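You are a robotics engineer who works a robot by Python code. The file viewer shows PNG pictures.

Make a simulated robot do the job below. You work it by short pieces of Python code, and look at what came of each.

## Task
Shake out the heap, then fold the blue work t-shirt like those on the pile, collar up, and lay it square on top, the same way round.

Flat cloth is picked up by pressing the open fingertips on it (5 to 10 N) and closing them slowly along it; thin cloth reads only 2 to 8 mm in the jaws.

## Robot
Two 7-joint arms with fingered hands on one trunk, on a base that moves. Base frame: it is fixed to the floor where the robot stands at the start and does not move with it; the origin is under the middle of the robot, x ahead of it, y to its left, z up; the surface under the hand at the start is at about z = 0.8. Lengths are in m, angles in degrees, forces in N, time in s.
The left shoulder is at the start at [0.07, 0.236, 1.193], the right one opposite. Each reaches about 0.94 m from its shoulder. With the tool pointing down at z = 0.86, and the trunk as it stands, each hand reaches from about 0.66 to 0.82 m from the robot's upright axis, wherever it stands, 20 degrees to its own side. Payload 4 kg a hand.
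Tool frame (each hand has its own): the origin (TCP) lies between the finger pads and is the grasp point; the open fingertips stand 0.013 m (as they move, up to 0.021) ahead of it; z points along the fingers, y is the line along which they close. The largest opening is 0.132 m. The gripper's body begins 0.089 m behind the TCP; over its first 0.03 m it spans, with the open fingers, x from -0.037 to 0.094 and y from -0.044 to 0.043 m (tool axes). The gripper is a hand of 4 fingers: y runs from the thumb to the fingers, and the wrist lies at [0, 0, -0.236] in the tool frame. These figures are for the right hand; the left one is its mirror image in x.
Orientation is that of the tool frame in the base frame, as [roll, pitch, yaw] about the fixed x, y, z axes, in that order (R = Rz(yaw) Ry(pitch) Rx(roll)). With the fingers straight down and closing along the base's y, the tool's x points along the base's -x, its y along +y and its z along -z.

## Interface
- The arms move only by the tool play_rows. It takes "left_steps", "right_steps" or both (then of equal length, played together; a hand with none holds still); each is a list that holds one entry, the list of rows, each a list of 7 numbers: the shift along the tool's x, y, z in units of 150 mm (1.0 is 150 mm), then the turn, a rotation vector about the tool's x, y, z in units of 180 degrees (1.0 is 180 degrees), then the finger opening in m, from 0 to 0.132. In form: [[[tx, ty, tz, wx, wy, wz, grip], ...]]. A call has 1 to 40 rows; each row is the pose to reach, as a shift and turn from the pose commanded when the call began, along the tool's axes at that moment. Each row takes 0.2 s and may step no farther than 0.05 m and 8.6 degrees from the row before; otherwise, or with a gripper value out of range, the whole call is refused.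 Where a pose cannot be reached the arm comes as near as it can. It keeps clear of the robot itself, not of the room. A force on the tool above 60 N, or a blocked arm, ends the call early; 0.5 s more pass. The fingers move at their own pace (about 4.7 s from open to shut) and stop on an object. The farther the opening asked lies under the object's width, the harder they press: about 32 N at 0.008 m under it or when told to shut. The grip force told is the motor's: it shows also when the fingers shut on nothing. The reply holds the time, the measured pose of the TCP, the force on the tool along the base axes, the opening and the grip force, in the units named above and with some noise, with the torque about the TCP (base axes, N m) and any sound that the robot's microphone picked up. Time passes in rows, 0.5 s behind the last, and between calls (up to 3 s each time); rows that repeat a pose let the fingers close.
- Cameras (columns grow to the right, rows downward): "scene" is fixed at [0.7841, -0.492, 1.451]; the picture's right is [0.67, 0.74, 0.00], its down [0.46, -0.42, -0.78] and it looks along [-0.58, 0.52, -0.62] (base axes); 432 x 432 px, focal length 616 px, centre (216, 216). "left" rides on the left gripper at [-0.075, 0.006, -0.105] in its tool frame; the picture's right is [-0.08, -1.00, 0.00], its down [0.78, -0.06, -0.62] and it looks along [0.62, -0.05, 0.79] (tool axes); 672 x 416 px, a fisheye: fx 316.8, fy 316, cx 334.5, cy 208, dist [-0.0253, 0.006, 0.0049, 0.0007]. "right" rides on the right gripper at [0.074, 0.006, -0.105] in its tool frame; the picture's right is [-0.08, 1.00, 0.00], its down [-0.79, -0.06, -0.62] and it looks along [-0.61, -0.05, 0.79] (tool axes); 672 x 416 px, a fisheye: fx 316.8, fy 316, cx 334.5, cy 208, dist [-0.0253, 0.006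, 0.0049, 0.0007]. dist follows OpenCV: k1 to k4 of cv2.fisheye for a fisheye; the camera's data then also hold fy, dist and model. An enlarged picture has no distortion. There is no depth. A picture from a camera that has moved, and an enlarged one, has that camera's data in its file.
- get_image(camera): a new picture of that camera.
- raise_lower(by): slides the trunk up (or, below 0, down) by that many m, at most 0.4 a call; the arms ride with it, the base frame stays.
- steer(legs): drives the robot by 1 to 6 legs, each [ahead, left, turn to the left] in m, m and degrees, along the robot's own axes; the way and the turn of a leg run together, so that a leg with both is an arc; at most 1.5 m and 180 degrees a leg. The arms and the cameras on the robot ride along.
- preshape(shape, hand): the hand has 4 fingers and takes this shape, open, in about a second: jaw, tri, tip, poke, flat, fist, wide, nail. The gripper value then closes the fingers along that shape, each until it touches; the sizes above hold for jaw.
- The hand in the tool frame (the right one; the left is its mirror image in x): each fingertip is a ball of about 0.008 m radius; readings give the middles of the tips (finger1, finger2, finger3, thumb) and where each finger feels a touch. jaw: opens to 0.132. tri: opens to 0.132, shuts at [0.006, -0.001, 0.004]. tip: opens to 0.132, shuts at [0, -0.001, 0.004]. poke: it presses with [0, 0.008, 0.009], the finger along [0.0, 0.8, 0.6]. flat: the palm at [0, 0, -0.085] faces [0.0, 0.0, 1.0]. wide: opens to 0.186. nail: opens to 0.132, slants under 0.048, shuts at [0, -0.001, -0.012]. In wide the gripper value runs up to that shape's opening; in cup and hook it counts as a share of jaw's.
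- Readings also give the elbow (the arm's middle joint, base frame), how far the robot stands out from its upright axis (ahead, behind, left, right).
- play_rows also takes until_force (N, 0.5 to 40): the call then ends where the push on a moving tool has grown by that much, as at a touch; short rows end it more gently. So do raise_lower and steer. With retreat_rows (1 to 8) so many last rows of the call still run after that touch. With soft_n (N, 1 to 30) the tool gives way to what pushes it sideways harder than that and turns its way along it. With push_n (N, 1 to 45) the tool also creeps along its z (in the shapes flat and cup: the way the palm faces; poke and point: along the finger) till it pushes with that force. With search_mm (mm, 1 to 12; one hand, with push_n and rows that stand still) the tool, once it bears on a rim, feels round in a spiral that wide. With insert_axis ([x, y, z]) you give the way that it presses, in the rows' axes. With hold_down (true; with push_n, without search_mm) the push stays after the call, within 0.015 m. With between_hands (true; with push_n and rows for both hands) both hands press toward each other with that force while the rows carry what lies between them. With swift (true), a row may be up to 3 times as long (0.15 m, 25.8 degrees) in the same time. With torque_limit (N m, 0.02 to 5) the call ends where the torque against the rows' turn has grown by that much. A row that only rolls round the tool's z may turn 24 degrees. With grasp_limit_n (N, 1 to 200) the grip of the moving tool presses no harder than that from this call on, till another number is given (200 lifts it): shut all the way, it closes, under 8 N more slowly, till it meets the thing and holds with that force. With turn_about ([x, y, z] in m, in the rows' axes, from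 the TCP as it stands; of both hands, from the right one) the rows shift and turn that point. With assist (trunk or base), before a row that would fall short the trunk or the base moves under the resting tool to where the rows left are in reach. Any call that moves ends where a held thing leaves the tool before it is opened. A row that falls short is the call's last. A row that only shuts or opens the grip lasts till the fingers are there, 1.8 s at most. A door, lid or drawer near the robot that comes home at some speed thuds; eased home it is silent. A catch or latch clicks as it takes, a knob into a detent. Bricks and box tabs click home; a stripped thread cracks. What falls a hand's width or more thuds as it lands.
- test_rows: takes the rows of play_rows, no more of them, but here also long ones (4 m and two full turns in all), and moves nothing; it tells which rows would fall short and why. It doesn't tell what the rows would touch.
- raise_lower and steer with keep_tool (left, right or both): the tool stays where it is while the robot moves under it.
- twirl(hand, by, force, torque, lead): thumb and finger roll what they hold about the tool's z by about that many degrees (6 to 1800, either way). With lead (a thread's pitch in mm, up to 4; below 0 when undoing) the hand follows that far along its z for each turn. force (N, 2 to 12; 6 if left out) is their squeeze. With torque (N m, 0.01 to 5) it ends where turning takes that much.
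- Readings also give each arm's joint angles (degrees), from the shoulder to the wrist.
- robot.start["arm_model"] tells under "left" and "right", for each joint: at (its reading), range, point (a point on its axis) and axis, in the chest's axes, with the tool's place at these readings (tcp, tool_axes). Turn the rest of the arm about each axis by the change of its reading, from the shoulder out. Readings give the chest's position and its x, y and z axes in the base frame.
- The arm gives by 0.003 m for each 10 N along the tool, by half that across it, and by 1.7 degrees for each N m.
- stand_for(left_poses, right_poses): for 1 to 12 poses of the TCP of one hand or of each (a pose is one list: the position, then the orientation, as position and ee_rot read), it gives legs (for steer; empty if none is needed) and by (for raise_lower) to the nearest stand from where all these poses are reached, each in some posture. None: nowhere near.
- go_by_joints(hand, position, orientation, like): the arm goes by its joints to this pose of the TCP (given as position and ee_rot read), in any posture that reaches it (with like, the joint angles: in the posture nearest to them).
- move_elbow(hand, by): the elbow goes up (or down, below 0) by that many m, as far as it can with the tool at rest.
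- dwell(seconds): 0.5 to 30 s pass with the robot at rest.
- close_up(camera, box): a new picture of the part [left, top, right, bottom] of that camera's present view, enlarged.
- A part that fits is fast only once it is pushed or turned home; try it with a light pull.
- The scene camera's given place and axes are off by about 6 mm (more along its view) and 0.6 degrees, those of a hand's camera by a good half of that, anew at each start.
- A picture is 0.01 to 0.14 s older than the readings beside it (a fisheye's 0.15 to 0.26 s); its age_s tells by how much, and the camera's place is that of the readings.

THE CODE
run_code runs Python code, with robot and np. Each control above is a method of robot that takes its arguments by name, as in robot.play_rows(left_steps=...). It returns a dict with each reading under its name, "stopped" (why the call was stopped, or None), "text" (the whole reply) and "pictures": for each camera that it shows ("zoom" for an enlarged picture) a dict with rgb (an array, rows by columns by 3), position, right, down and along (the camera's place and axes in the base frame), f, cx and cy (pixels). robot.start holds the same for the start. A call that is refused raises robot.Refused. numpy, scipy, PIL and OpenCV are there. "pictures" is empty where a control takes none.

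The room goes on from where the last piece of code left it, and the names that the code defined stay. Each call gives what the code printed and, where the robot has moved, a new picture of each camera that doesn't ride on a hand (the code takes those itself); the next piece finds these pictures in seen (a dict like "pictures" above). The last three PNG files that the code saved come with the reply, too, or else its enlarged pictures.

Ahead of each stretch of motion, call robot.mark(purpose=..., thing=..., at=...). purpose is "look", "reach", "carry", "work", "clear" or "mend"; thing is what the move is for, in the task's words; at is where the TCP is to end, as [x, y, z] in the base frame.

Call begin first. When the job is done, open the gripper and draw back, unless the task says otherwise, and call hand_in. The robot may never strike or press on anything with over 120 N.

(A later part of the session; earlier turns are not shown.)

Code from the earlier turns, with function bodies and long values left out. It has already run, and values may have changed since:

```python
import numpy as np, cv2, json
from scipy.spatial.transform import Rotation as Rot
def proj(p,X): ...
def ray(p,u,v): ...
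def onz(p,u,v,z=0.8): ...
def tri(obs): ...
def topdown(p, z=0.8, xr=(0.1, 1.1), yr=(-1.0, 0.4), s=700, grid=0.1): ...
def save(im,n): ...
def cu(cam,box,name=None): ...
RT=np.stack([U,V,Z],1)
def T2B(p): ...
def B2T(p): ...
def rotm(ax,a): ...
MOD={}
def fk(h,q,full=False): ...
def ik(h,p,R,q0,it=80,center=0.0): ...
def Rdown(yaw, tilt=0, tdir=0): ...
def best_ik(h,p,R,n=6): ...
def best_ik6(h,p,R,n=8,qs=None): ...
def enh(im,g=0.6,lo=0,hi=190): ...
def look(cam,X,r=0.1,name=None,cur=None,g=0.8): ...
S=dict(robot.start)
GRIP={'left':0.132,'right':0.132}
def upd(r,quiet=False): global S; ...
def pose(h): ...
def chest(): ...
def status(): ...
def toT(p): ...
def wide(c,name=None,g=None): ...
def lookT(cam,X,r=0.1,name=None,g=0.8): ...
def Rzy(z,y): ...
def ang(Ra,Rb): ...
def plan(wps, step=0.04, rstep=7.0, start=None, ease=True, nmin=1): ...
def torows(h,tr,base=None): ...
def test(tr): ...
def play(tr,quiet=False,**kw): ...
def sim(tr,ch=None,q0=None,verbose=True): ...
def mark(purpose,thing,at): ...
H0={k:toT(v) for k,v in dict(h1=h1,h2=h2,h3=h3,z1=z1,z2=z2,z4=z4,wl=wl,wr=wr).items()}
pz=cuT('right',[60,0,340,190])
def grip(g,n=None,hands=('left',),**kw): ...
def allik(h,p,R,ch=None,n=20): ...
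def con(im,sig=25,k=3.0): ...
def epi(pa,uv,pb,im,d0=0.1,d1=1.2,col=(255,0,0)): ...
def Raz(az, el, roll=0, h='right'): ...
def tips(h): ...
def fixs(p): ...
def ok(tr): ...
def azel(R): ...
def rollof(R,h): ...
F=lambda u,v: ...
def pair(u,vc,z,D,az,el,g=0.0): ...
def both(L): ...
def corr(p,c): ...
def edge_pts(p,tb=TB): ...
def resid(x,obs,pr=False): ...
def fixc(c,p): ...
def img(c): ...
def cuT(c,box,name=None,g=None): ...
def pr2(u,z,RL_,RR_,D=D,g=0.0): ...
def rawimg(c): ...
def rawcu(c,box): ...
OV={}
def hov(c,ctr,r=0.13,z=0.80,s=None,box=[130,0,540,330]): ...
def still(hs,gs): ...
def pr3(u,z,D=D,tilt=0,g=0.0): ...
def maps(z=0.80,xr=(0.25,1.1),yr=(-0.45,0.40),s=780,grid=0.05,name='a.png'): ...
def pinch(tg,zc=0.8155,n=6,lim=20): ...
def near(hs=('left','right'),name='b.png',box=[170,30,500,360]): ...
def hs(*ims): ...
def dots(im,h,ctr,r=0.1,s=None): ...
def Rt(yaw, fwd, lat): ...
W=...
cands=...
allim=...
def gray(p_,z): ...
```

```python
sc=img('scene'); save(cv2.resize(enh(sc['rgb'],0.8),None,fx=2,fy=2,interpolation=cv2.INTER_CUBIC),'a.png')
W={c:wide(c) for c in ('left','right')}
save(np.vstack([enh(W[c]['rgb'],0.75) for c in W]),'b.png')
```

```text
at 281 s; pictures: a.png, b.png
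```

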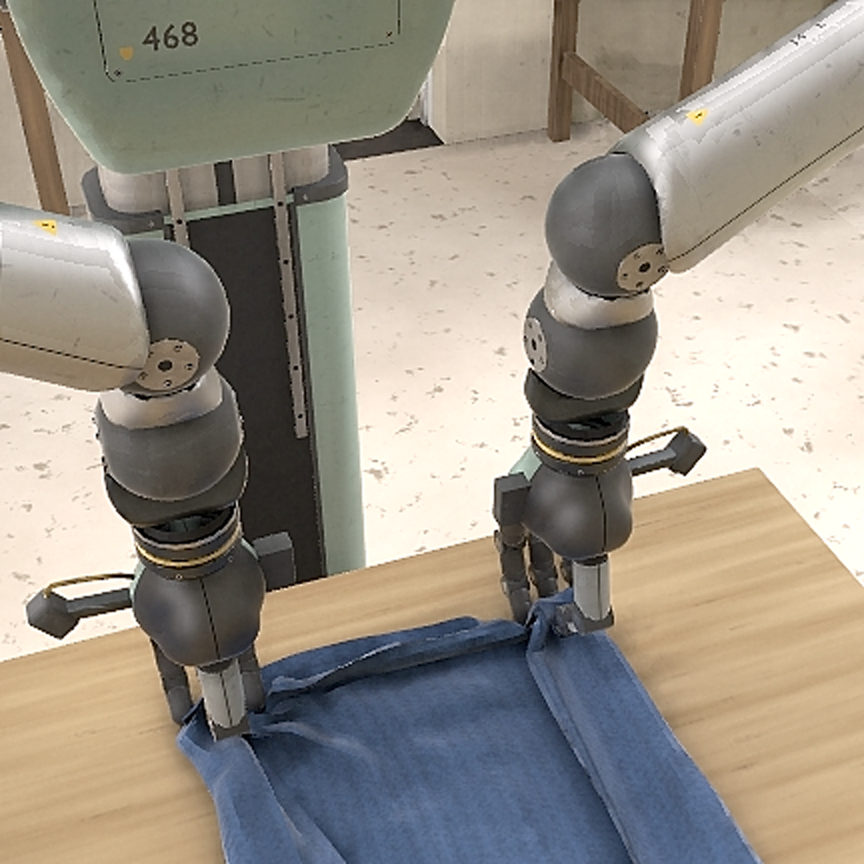

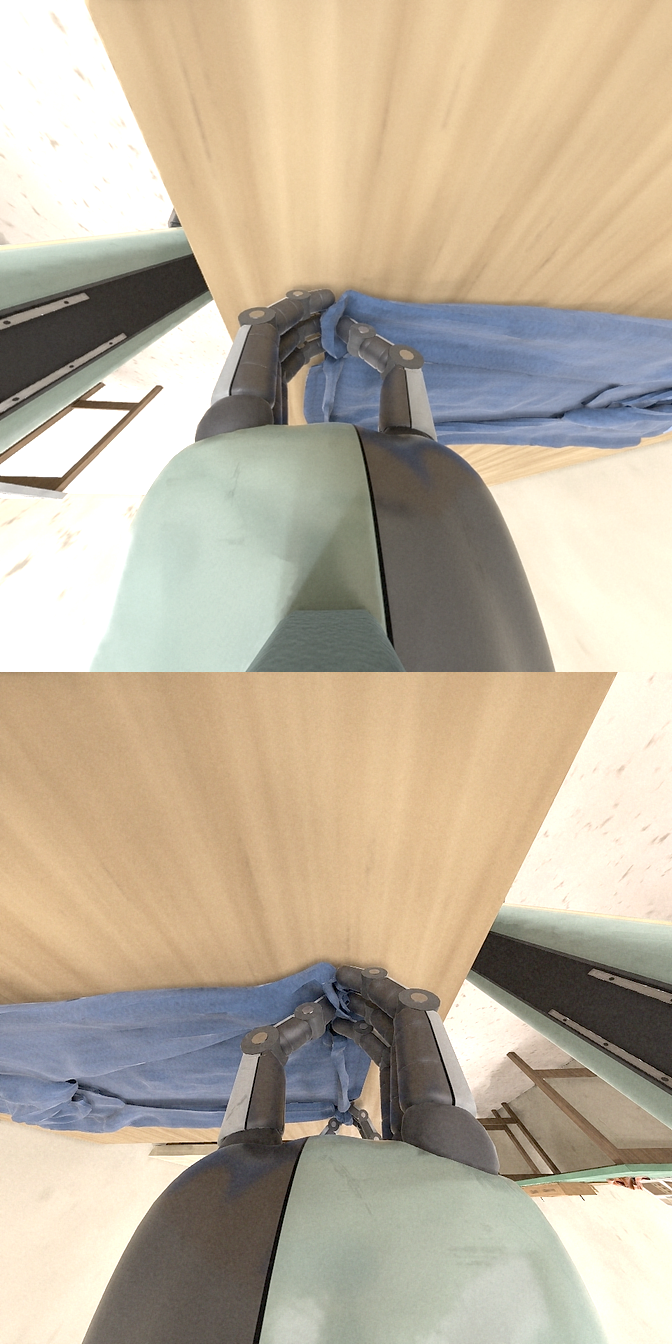

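```python
R0=Rdown(180)
vl,vr=0.113,-0.137
wp={h:[([0.395,v,0.86],R0,None),([0.44,v,0.95],R0,None),([0.53,v,1.015],Rt(180,5,0),None)] for h,v in (('left',vl),('right',vr))}
tr=plan(wp,step=0.03)
sim(tr)
if ok(tr):
    mark('work','blue work t-shirt: fold the hem up to the shoulders',[0.945,0.113,0.84])
    play(tr)
    sc=img('scene'); save(cv2.resize(enh(sc['rgb'],0.8),None,fx=2,fy=2,interpolation=cv2.INTER_CUBIC),'a.png')
    W={c:wide(c) for c in ('left','right')}
    save(np.hstack([enh(W[c]['rgb'],0.75) for c in W]),'b.png')
```

```text
left 10 rows err 0.0 margin 14.0 (8, 5) jump 5 q [121, 26, -117, 105, -70, 19, -13]
right 10 rows err 0.0 margin 14.3 (8, 5) jump 5 q [121, 25, -117, 104, -70, 19, -13]
t 283.3 stopped None chest [-0.002 -0.015  1.239] head 0.1
  left [0.5301 0.113  1.0116] z [ 0.08  0.01 -1.  ] y [-1.   -0.   -0.08] w 0.0109 gf 18.1 F [-0.1 -0.7 -0.2] q [120, 26, -115, 105, -72, 18, -13]
  right [ 0.5298 -0.1381  1.0116] z [ 0.09 -0.   -1.  ] y [-1.    0.01 -0.09] w 0.0 gf 18.1 F [ 0.3  0.3 -0.5] q [121, 25, -117, 105, -70, 18, -12]
at 284 s; pictures: scene, a.png, b.png
```

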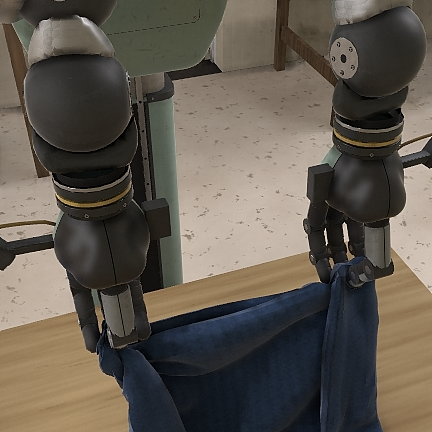

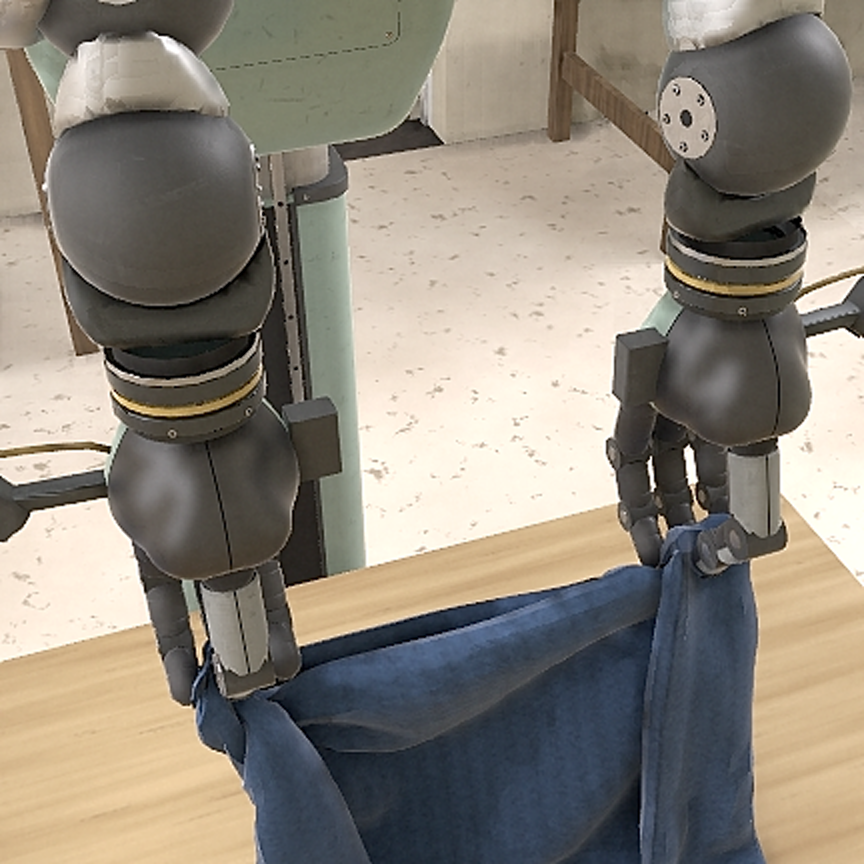

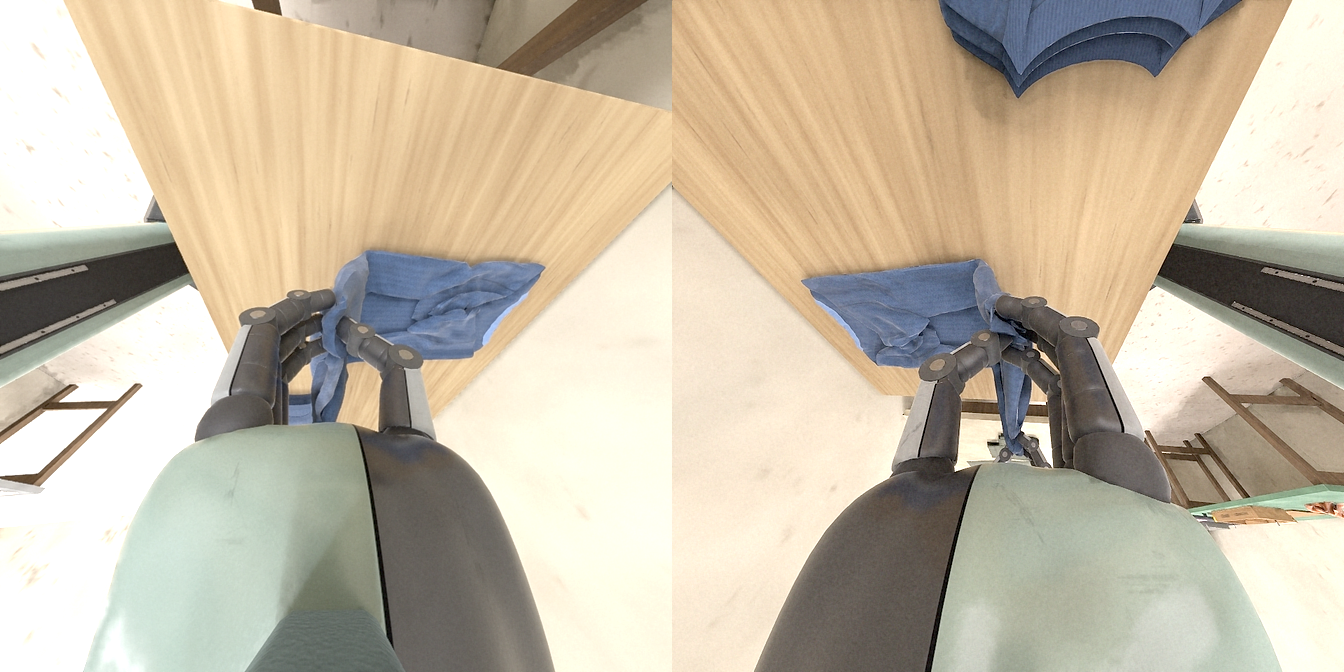

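```python
near(box=[230,110,450,330],name='a.png')
z=cuT('scene',[70,240,400,432],'b.png',0.7)
W=maps(xr=(0.4,1.1),yr=(-0.3,0.3),s=1000,name='c.png')
```

```text
at 284 s; pictures: a.png, b.png, c.png
```

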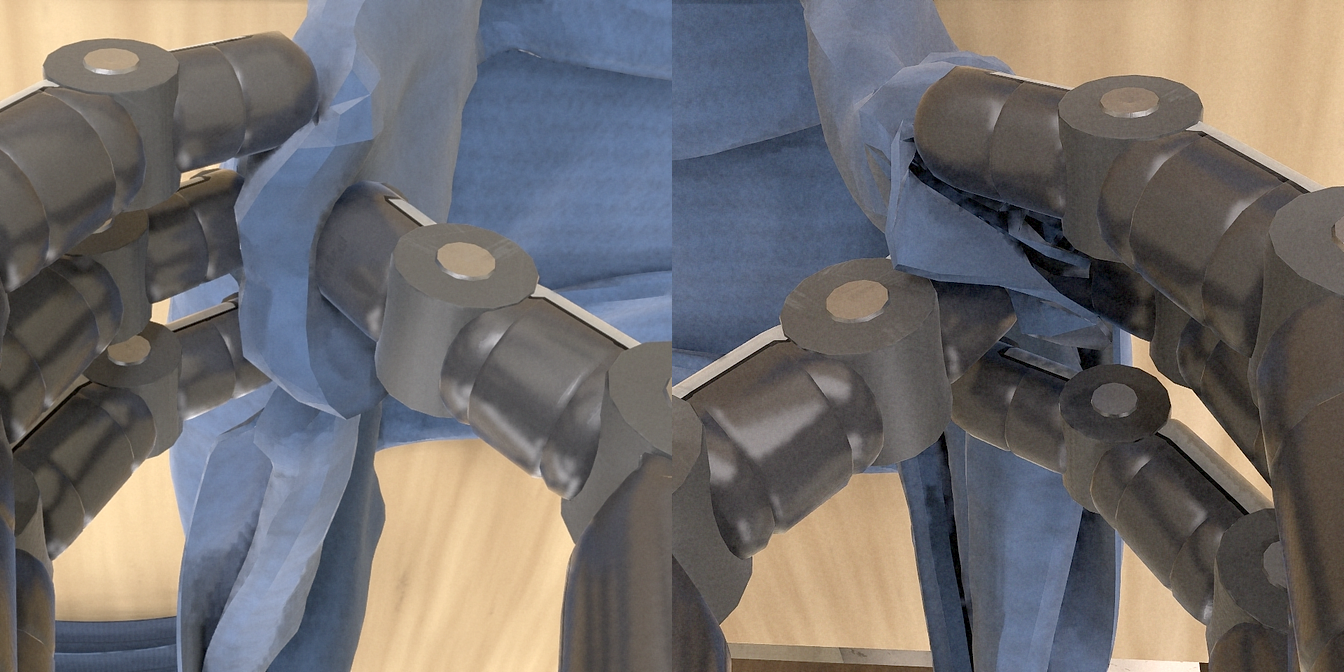

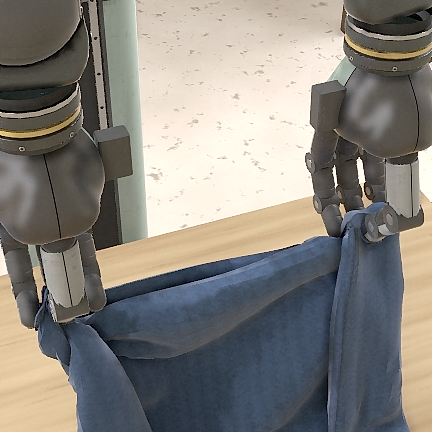

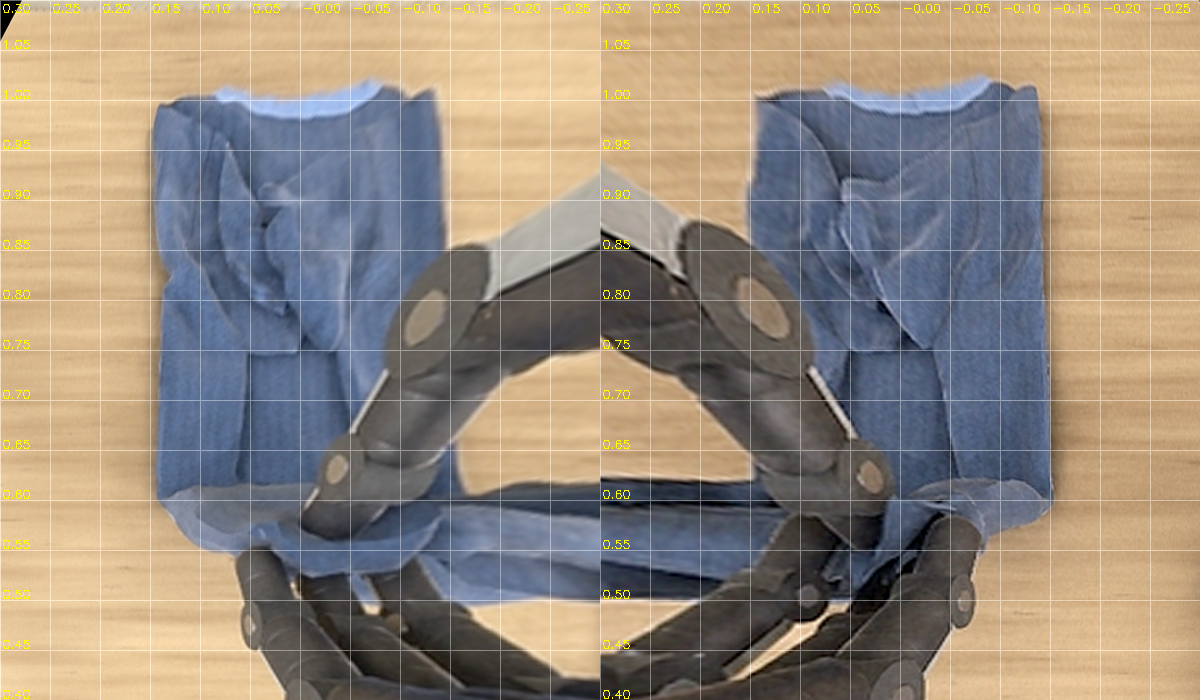

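```python
mark('work','blue work t-shirt: fold the hem up to the shoulders',[0.945,0.113,0.84])
upd(robot.steer(legs=[[0.225,0,0]]))
W=maps(xr=(0.5,1.1),yr=(-0.3,0.3),s=1000,name='c.png')
save(np.hstack([enh(W[c]['rgb'],0.75) for c in W]),'b.png')
```

```text
t 286.3 stopped None chest [ 0.226 -0.015  1.239] head -0.1
  left [0.7569 0.1115 1.0115] z [ 0.08  0.01 -1.  ] y [-1.   -0.   -0.08] w 0.0109 gf 18.5 F [ 0.3 -0.4 -0.1] q [120, 26, -115, 105, -72, 18, -13]
  right [ 0.7561 -0.1389  1.0115] z [ 0.09 -0.   -1.  ] y [-1.    0.01 -0.09] w 0.0 gf 18.0 F [ 0.1  1.1 -0.5] q [121, 25, -117, 105, -70, 18, -12]
at 286 s; pictures: scene, c.png, b.png
```

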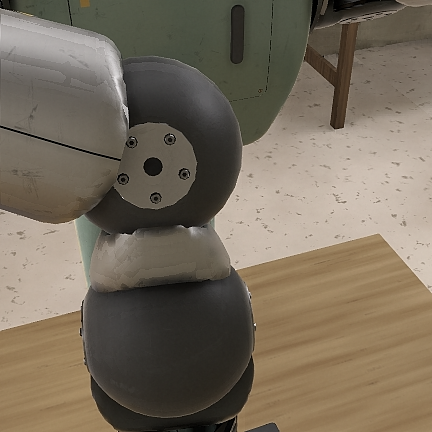

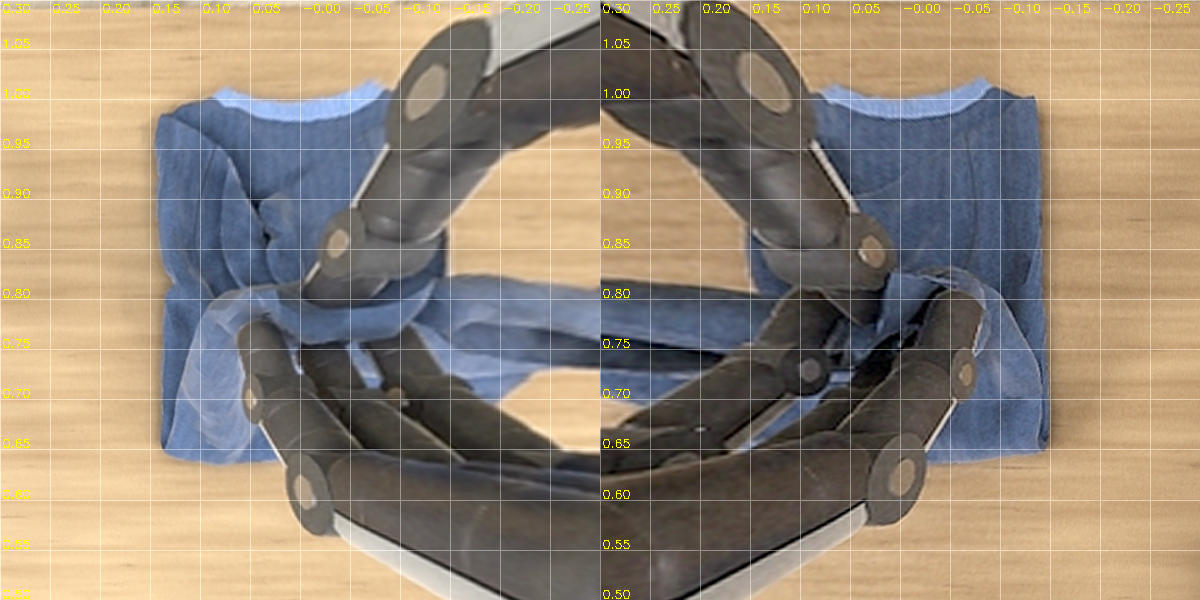

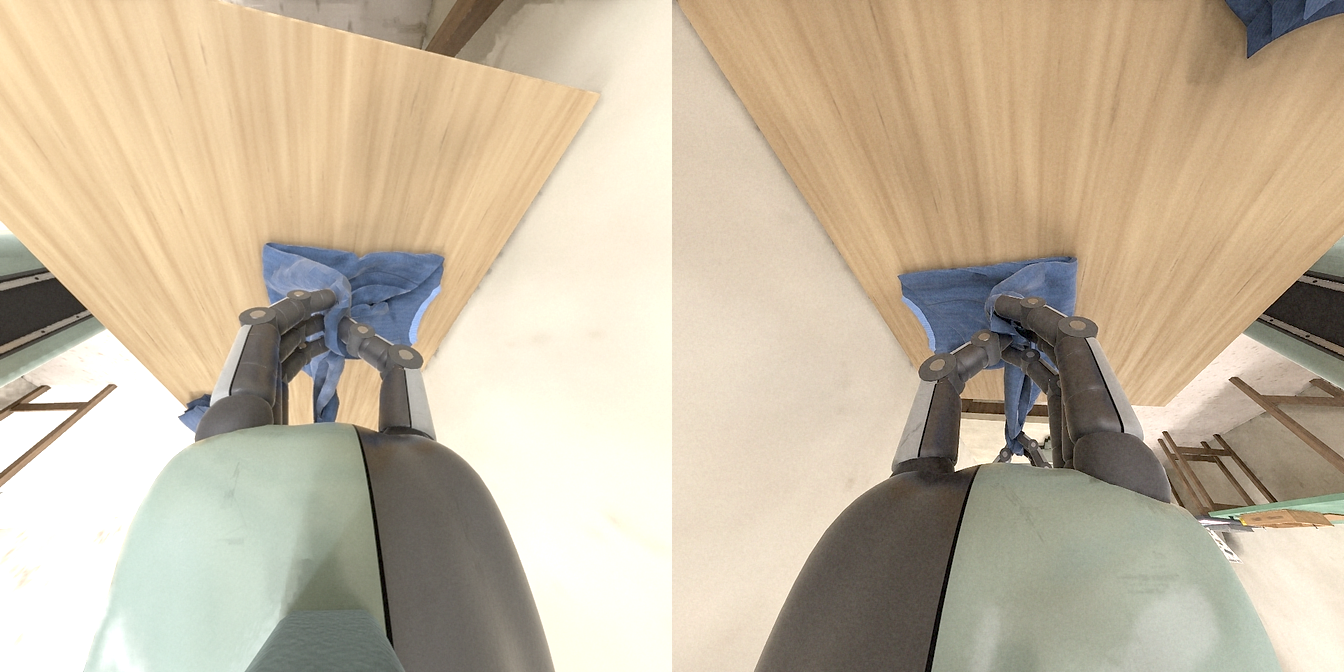

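```python
wp={'left':[([0.85,0.113,0.945],Rt(180,8,0),None),([0.925,0.114,0.862],Rt(180,12,0),None)],
    'right':[([0.85,-0.131,0.945],Rt(180,8,0),None),([0.925,-0.124,0.862],Rt(180,12,0),None)]}
tr=plan(wp,step=0.025)
sim(tr)
if ok(tr):
    play(tr)
    W=maps(z=0.81,xr=(0.55,1.1),yr=(-0.3,0.3),s=1100,name='c.png')
    save(np.hstack([enh(W[c]['rgb'],0.75) for c in W]),'b.png')
```

```text
left 11 rows err 0.0 margin 13.8 (0, 5) jump 6 q [90, 15, -106, 59, -68, 0, -44]
right 11 rows err 0.0 margin 14.7 (0, 5) jump 6 q [90, 11, -106, 56, -68, 0, -44]
t 289.5 stopped None chest [ 0.226 -0.015  1.239] head -0.1
  left [0.9245 0.1146 0.8628] z [ 0.21  0.   -0.98] y [-0.98  0.   -0.21] w 0.0107 gf 18.1 F [-0.3 -0.4  0. ] q [100, 12, -126, 65, -55, 12, -32]
  right [ 0.9248 -0.1235  0.8627] z [ 0.21 -0.   -0.98] y [-0.98  0.   -0.21] w 0.0 gf 17.8 F [-0.1  0.6 -0.4] q [99, 8, -126, 62, -55, 13, -31]
at 290 s; pictures: scene, c.png, b.png
```

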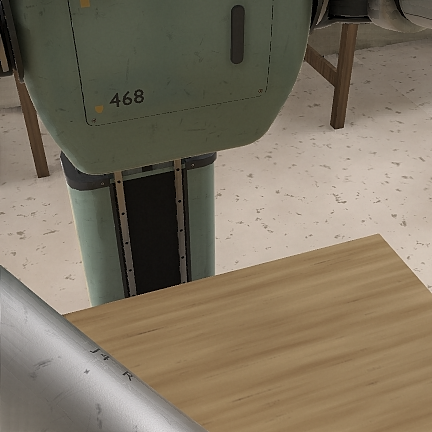

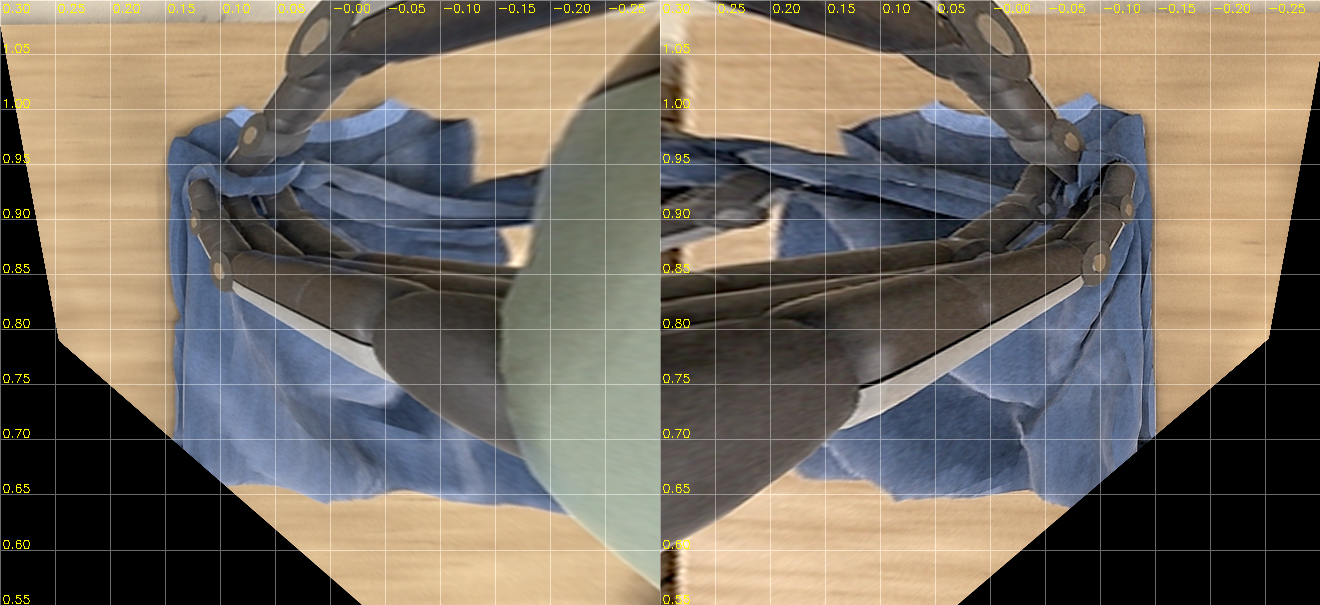

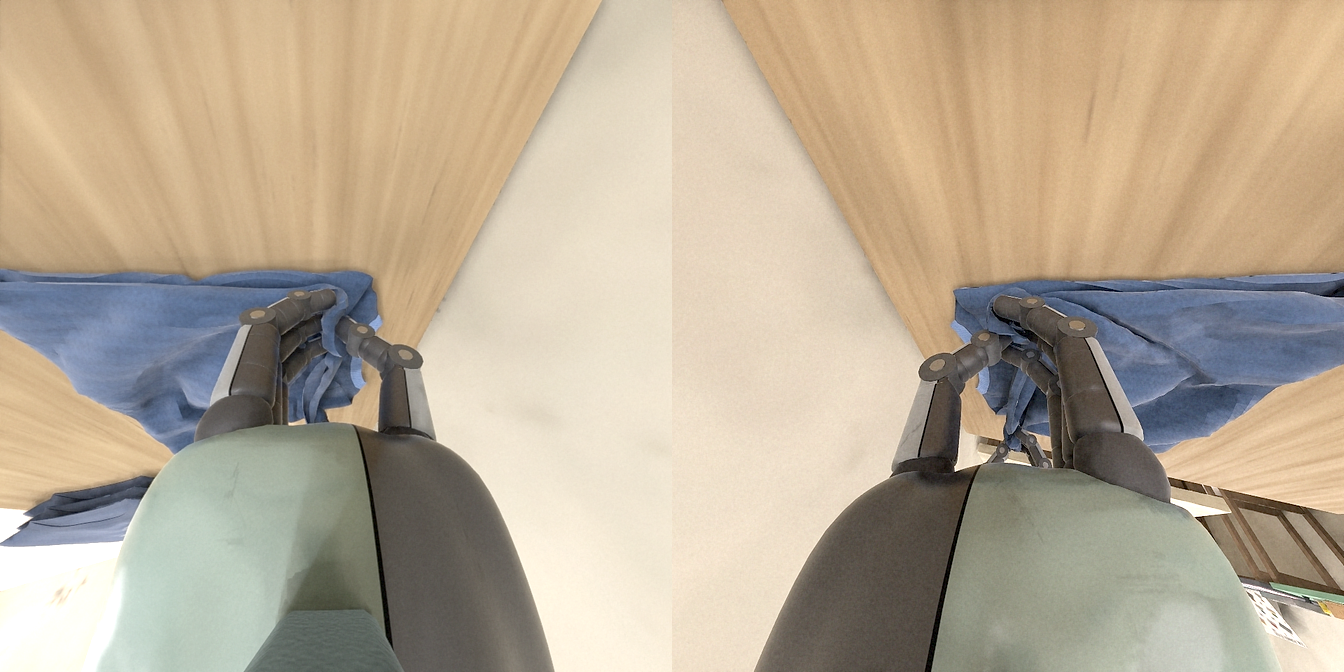

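```python
F={c:img(c) for c in ('left','right')}
save(np.vstack([np.hstack([enh(topdown(F[c],z=z,xr=(0.58,1.06),yr=(-0.25,0.25),s=1200,grid=0.05),0.8) for c in F]) for z in (0.805,0.825)]),'a.png')
print({c:F[c]['position'].round(3) for c in F})
```

```text
{'left': array([0.898, 0.192, 0.966]), 'right': array([ 0.897, -0.197,  0.961])}
at 290 s; pictures: a.png
```

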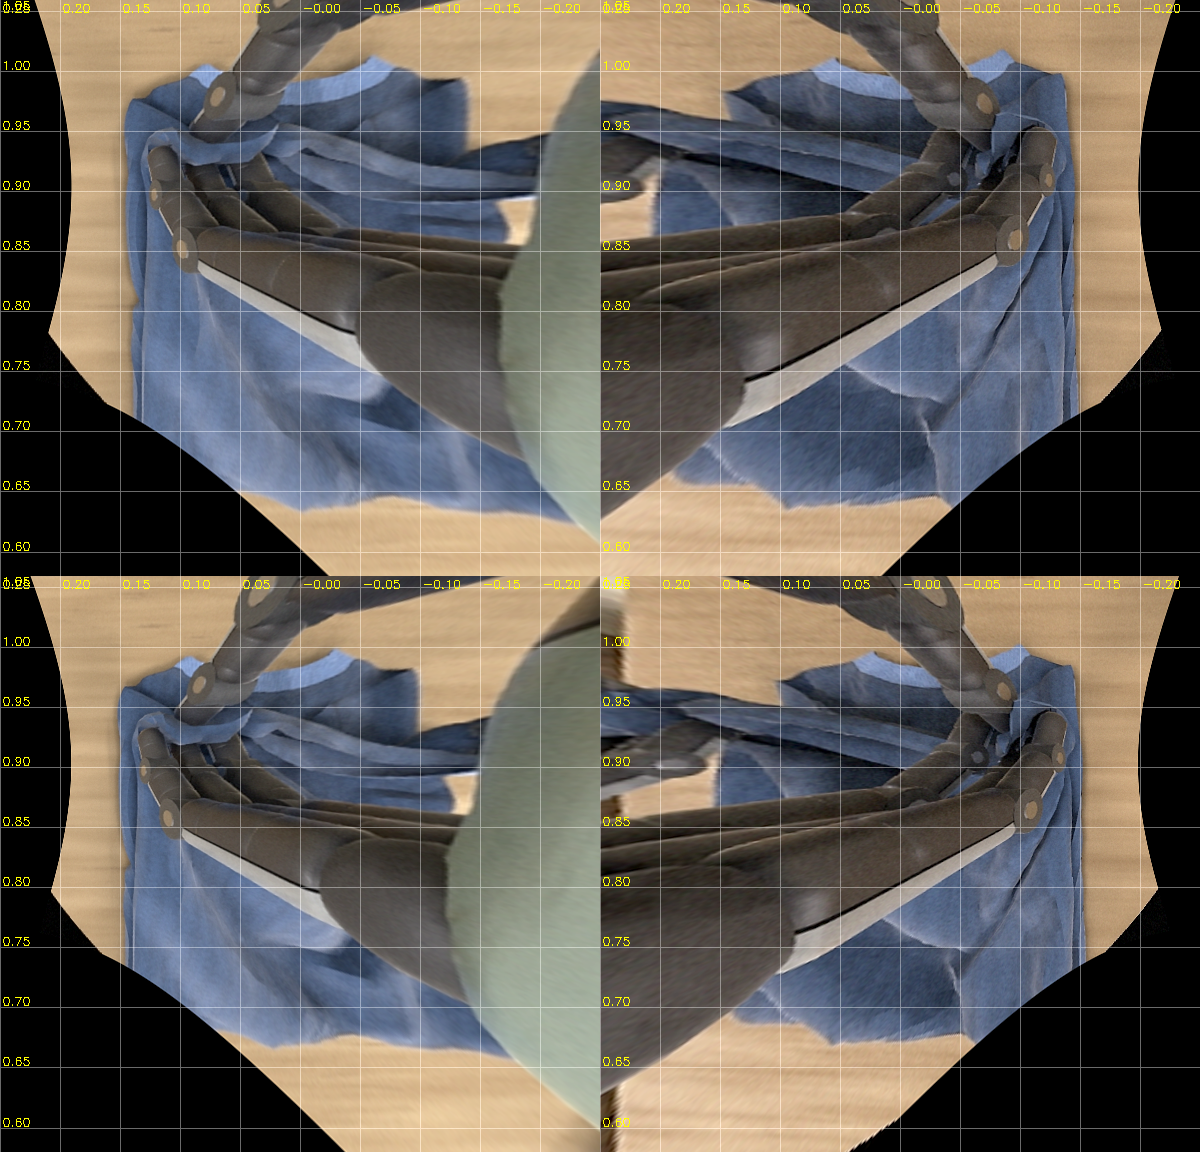

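```python
cp,cR=chest()
print(np.degrees(MOD['left']['lim']).round())
for dz in (0.1,0,-0.06,-0.12,-0.18):
  for tl in (0,6):
    print('dz',dz,'tilt',tl)
    allik('left',[0.962,0.113,0.82],Rt(180,tl,0),ch=(cp+[0,0,dz],cR),n=10)
def eul(R): return list(Rot.from_matrix(RT@R).as_euler('xyz',degrees=True))
r=robot.stand_for(left_poses=[list(T2B([0.962,0.113,0.82]))+eul(Rdown(180))],right_poses=[list(T2B([0.962,-0.115,0.82]))+eul(Rdown(180))])
print(r['text'][:600])
print([l for l in S['text'].split('\n') if 'stands out' in l or 'ahead' in l])
```

```text
[[ -66.  170.]
 [ -23.  147.]
 [-147.  147.]
 [   2.  144.]
 [ -84.   84.]
 [-115.  115.]
 [-172.  172.]]
dz 0.1 tilt 0
dz 0.1 tilt 6
    2 [61, -8, -6, 10, 0, -66, -170] elbow [0.61 0.17 1.2 ]
dz 0 tilt 0
    13 [67, -5, -6, 15, -28, -82, -145] elbow [0.63 0.19 1.13]
dz 0 tilt 6
    8 [85, -11, 139, 20, 55, 41, 63] elbow [0.64 0.17 1.18]
    7 [64, -16, 6, 22, 54, -74, 138] elbow [0.61 0.13 1.12]
    4 [87, -7, -143, 23, -53, 41, -41] elbow [0.64 0.16 1.19]
dz -0.06 tilt 0
    10 [71, -13, -3, 17, 45, -88, 149] elbow [0.62 0.14 1.1 ]
dz -0.06 tilt 6
    13 [93, -4, -134, 27, -63, 36, -48] elbow [0.64 0.17 1.17]
    10 [91, -13, 130, 22, 66, 36, 72] elbow [0.64 0.16 1.16]
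    8 [66, -15, -4, 27, 63, -86, 132] elbow [0.61 0.13 1.07]
dz -0.12 tilt 0
    14 [77, -4, 3, 16, -54, -94, -122] elbow [0.64 0.2  1.07]
    10 [76, -13, -8, 17, 54, -95, 142] elbow [0.63 0.14 1.06]
dz -0.12 tilt 6
    14 [99, -3, -133, 31, -68, 38, -50] elbow [0.64 0.18 1.15]
    10 [71, -13, -13, 27, 70, -96, 127] elbow [0.62 0.13 1.03]
    10 [76, -2, -5, 19, -74, -86, -102] elbow [0.64 0.21 1.07]
    9 [97, -14, 130, 25, 72, 36, 74] elbow [0.64 0.16 1.14]
dz -0.18 tilt 0
    10 [82, -13, -12, 15, 57, -102, 139] elbow [0.63 0.13 1.04]
dz -0.18 tilt 6
    9 [106, -4, -138, 33, -68, 46, -47] elbow [0.63 0.18 1.13]
    8 [104, -13, 139, 28, 72, 45, 72] elbow [0.63 0.16 1.12]
    6 [82, -15, -9, 15, 78, -95, 119] elbow [0.63 0.12 1.04]
    6 [85, -2, -1, 11, -78, -89, -99] elbow [0.64 0.2  1.06]
legs: [[0.075, -0.075, 0.0]]
by: -0.2
['stands out: [0.75, 0.29, 0.36, 0.34]']
at 290 s; pictures: scene
```

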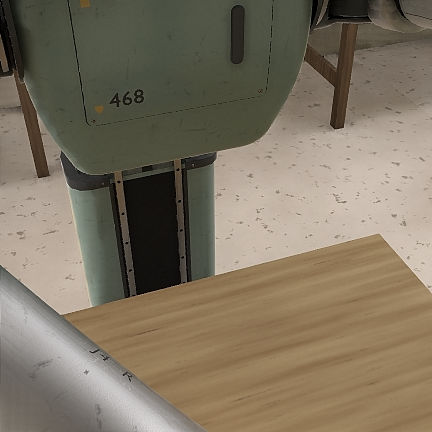

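```python
sc2=img('scene')
a=cv2.resize(enh(sc['rgb'][40:260,40:260],0.7),None,fx=3,fy=3,interpolation=cv2.INTER_CUBIC)
b=cv2.resize(enh(sc2['rgb'][110:330,40:260],0.7),None,fx=3,fy=3,interpolation=cv2.INTER_CUBIC)
save(np.hstack([a,b]),'a.png')
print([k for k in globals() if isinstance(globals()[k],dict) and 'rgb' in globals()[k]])
print(S['robot x, y, heading'], sc2['position'])
```

```text
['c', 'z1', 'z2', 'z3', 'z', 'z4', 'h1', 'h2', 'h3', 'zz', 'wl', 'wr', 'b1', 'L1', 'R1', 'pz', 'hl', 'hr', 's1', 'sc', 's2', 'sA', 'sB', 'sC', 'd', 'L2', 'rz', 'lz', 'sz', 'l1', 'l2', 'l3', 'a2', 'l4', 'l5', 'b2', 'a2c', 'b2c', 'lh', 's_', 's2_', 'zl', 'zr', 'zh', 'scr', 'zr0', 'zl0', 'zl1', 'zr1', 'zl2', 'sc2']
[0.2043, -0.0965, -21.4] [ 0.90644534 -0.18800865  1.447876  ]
at 290 s; pictures: a.png
```

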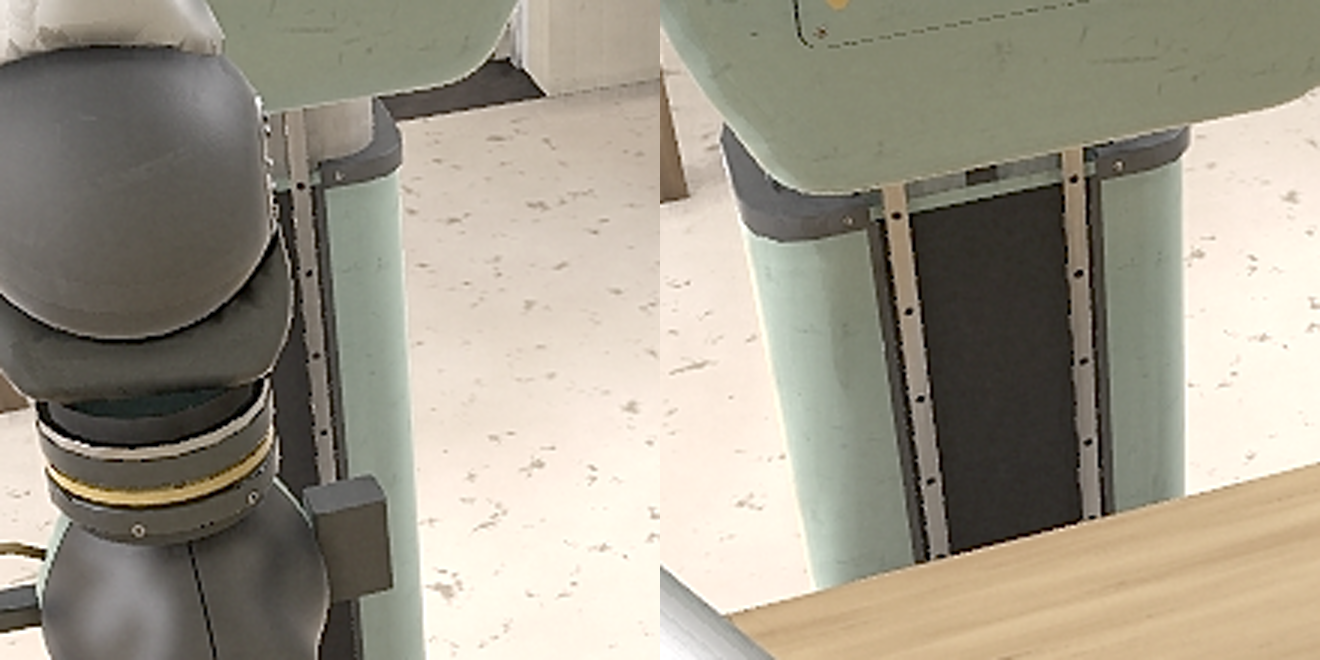

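```python
s1_=dict(sc); s1_['position']=sc['position']+np.array([0.228,-0.0005,0])
for (x1,y1),(x2,y2) in [((339,176),(459,166)),((301,186),(414,179))]:
    print(tri([(s1_,x1/3+40-0.5,y1/3+40-0.5),(sc2,x2/3+40-0.5,y2/3+110-0.5)]))
print(onz(sc2,150,294),onz(sc2,300,255))
```

```text
(array([0.15603591, 0.05929721, 0.91817634]), [np.float64(0.0010666810511813678), np.float64(0.0010666810511812939)])
(array([0.15529877, 0.03544272, 0.9155377 ]), [np.float64(0.0012913813933107595), np.float64(0.0012913813933106424)])
[ 0.28454383 -0.05444232  0.8       ] [0.28650126 0.18757318 0.8       ]
at 290 s; pictures: none, as the robot has not moved
```

```python
mark('work','blue work t-shirt: fold the hem up to the shoulders',[0.95,0.114,0.836])
r=upd(robot.steer(legs=[[0.065,-0.02,0]],keep_tool='both'))
if not r['stopped']:
    wp={'left':[([0.941,0.114,0.845],Rt(180,5,0),None),([0.948,0.114,0.834],Rt(180,0,0),None)],
        'right':[([0.944,-0.118,0.845],Rt(180,5,0),None),([0.953,-0.116,0.834],Rt(180,0,0),None)]}
    tr=plan(wp,step=0.012,rstep=4)
    sim(tr)
    if ok(tr):
        play(tr)
        W=maps(z=0.815,xr=(0.6,1.1),yr=(-0.25,0.25),s=1300,name='c.png')
        near(box=[200,90,470,330],name='b.png')
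```

```text
t 292.5 stopped None chest [ 0.289 -0.036  1.239] head -0.1
  left [0.9237 0.1135 0.8626] z [ 0.21 -0.   -0.98] y [-0.98  0.   -0.21] w 0.0107 gf 18.3 F [ 0.2 -0.2  0.3] q [103, 22, -124, 85, -56, 3, -26]
  right [ 0.924  -0.1243  0.8628] z [ 0.21 -0.   -0.98] y [-0.98  0.   -0.21] w 0.0 gf 18.4 F [ 0.   0.5 -0.2] q [101, 13, -123, 80, -58, 4, -21]
left 5 rows err 0.0001 margin 12.4 (4, 5) jump 15 q [90, 12, -113, 52, -72, 14, -48]
right 5 rows err 0.0001 margin 11.8 (4, 5) jump 13 q [89, -1, -115, 40, -72, 18, -47]
t 294.0 stopped None chest [ 0.288 -0.036  1.239] head -0.1
  left [0.948  0.1139 0.8342] z [-0. -0. -1.] y [-1. -0.  0.] w 0.0104 gf 18.2 F [-0.2 -0.4  0.7] q [95, 11, -125, 57, -63, 22, -40]
  right [ 0.9531 -0.1162  0.8344] z [ 0.  0. -1.] y [-1.  0. -0.] w 0.0 gf 17.9 F [-0.2  0.3  0.8] q [94, -1, -129, 48, -62, 28, -36]
at 295 s; pictures: scene, c.png, b.png
```

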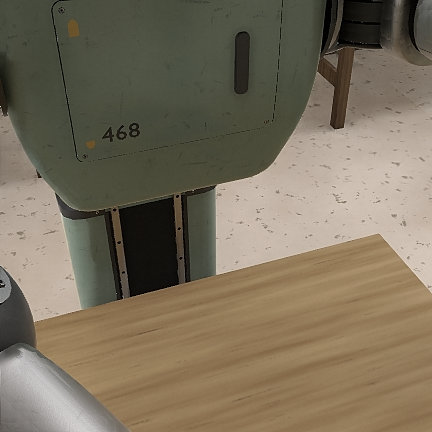

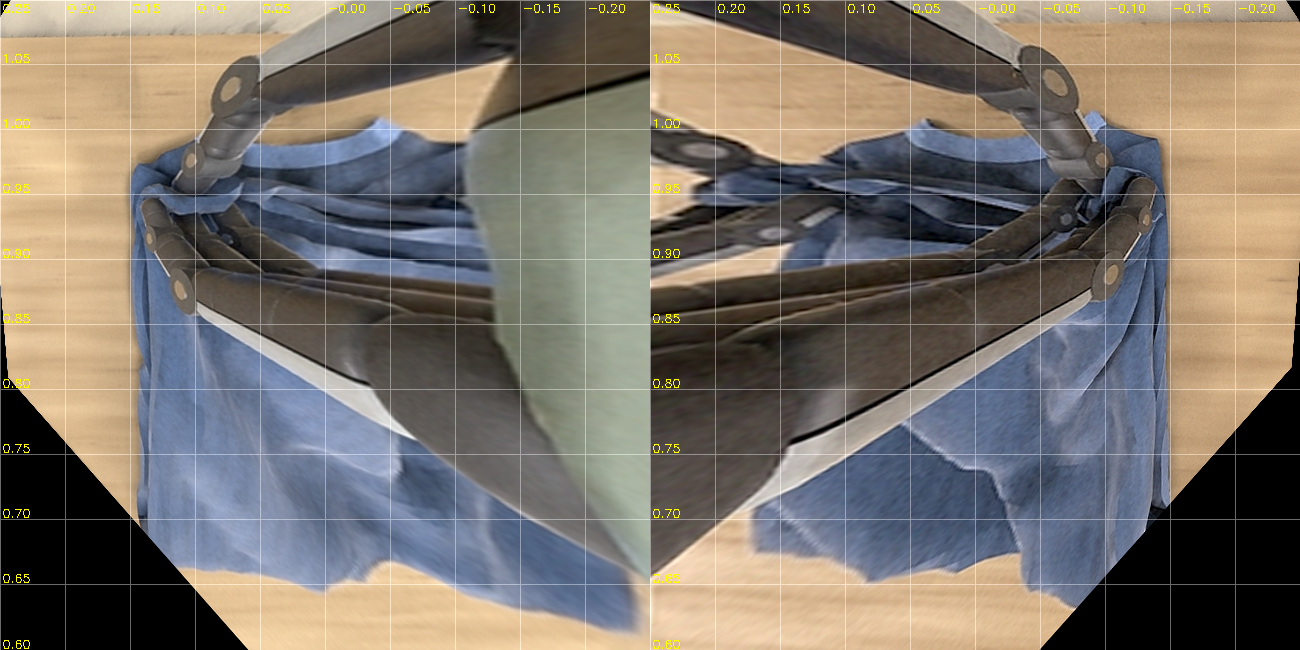

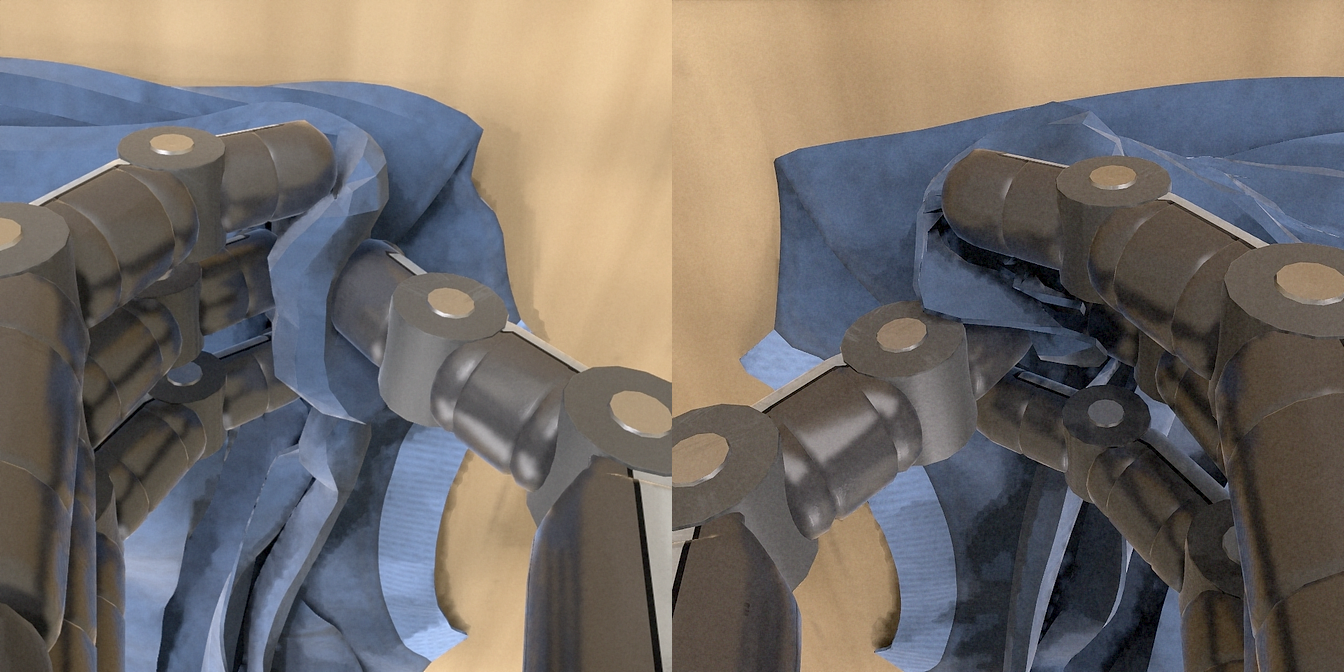

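```python
mark('reach','blue work t-shirt: shoulder corners with the hem on them',[0.947,0.112,0.814])
wp={'left':[([0.950,0.113,0.837],Rt(180,-1,0),0.03),([0.947,0.112,0.840],Rt(180,-2.5,0),0.05)],
    'right':[([0.957,-0.113,0.837],Rt(180,-1,0),0.03),([0.957,-0.111,0.840],Rt(180,-2.5,0),0.05)]}
tr=plan(wp,step=0.012,rstep=4,nmin=8)
sim(tr)
if ok(tr):
    play(tr)
    near(box=[170,70,500,330],name='b.png')
    ims=[]
    for h in ('left','right'):
        ctr=pose(h)[0]; p,im=hov(h,ctr,r=0.08,z=0.81); ims.append(dots(im,h,ctr,r=0.08))
    save(np.hstack(ims),'a.png')
    print([tips(h).round(3) for h in ('left','right')])
```

```text
left 8 rows err 0.0001 margin 11.4 (7, 5) jump 11 q [91, 8, -117, 47, -73, 20, -49]
right 8 rows err 0.0 margin 12.2 (2, 5) jump 11 q [90, -7, -129, 32, -69, 35, -45]
t 297.4 stopped None chest [ 0.289 -0.036  1.239] head -0.1
  left [0.9475 0.1121 0.8399] z [-0.04  0.   -1.  ] y [-1.   -0.    0.04] w 0.0502 gf 0.0 F [ 0.1 -0.3  0.5] q [95, 8, -127, 52, -65, 27, -42]
  right [ 0.9563 -0.1104  0.8398] z [-0.04 -0.   -1.  ] y [-1.   -0.    0.04] w 0.0502 gf 0.1 F [0.2 0.6 0. ] q [93, -6, -134, 38, -63, 37, -39]
[array([[0.914, 0.135, 0.836],
       [0.914, 0.112, 0.836],
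       [0.914, 0.089, 0.836],
       [0.981, 0.112, 0.834]]), array([[ 0.922, -0.134,  0.836],
       [ 0.923, -0.11 ,  0.836],
       [ 0.923, -0.087,  0.836],
       [ 0.99 , -0.11 ,  0.836]])]
at 297 s; pictures: scene, b.png, a.png
```

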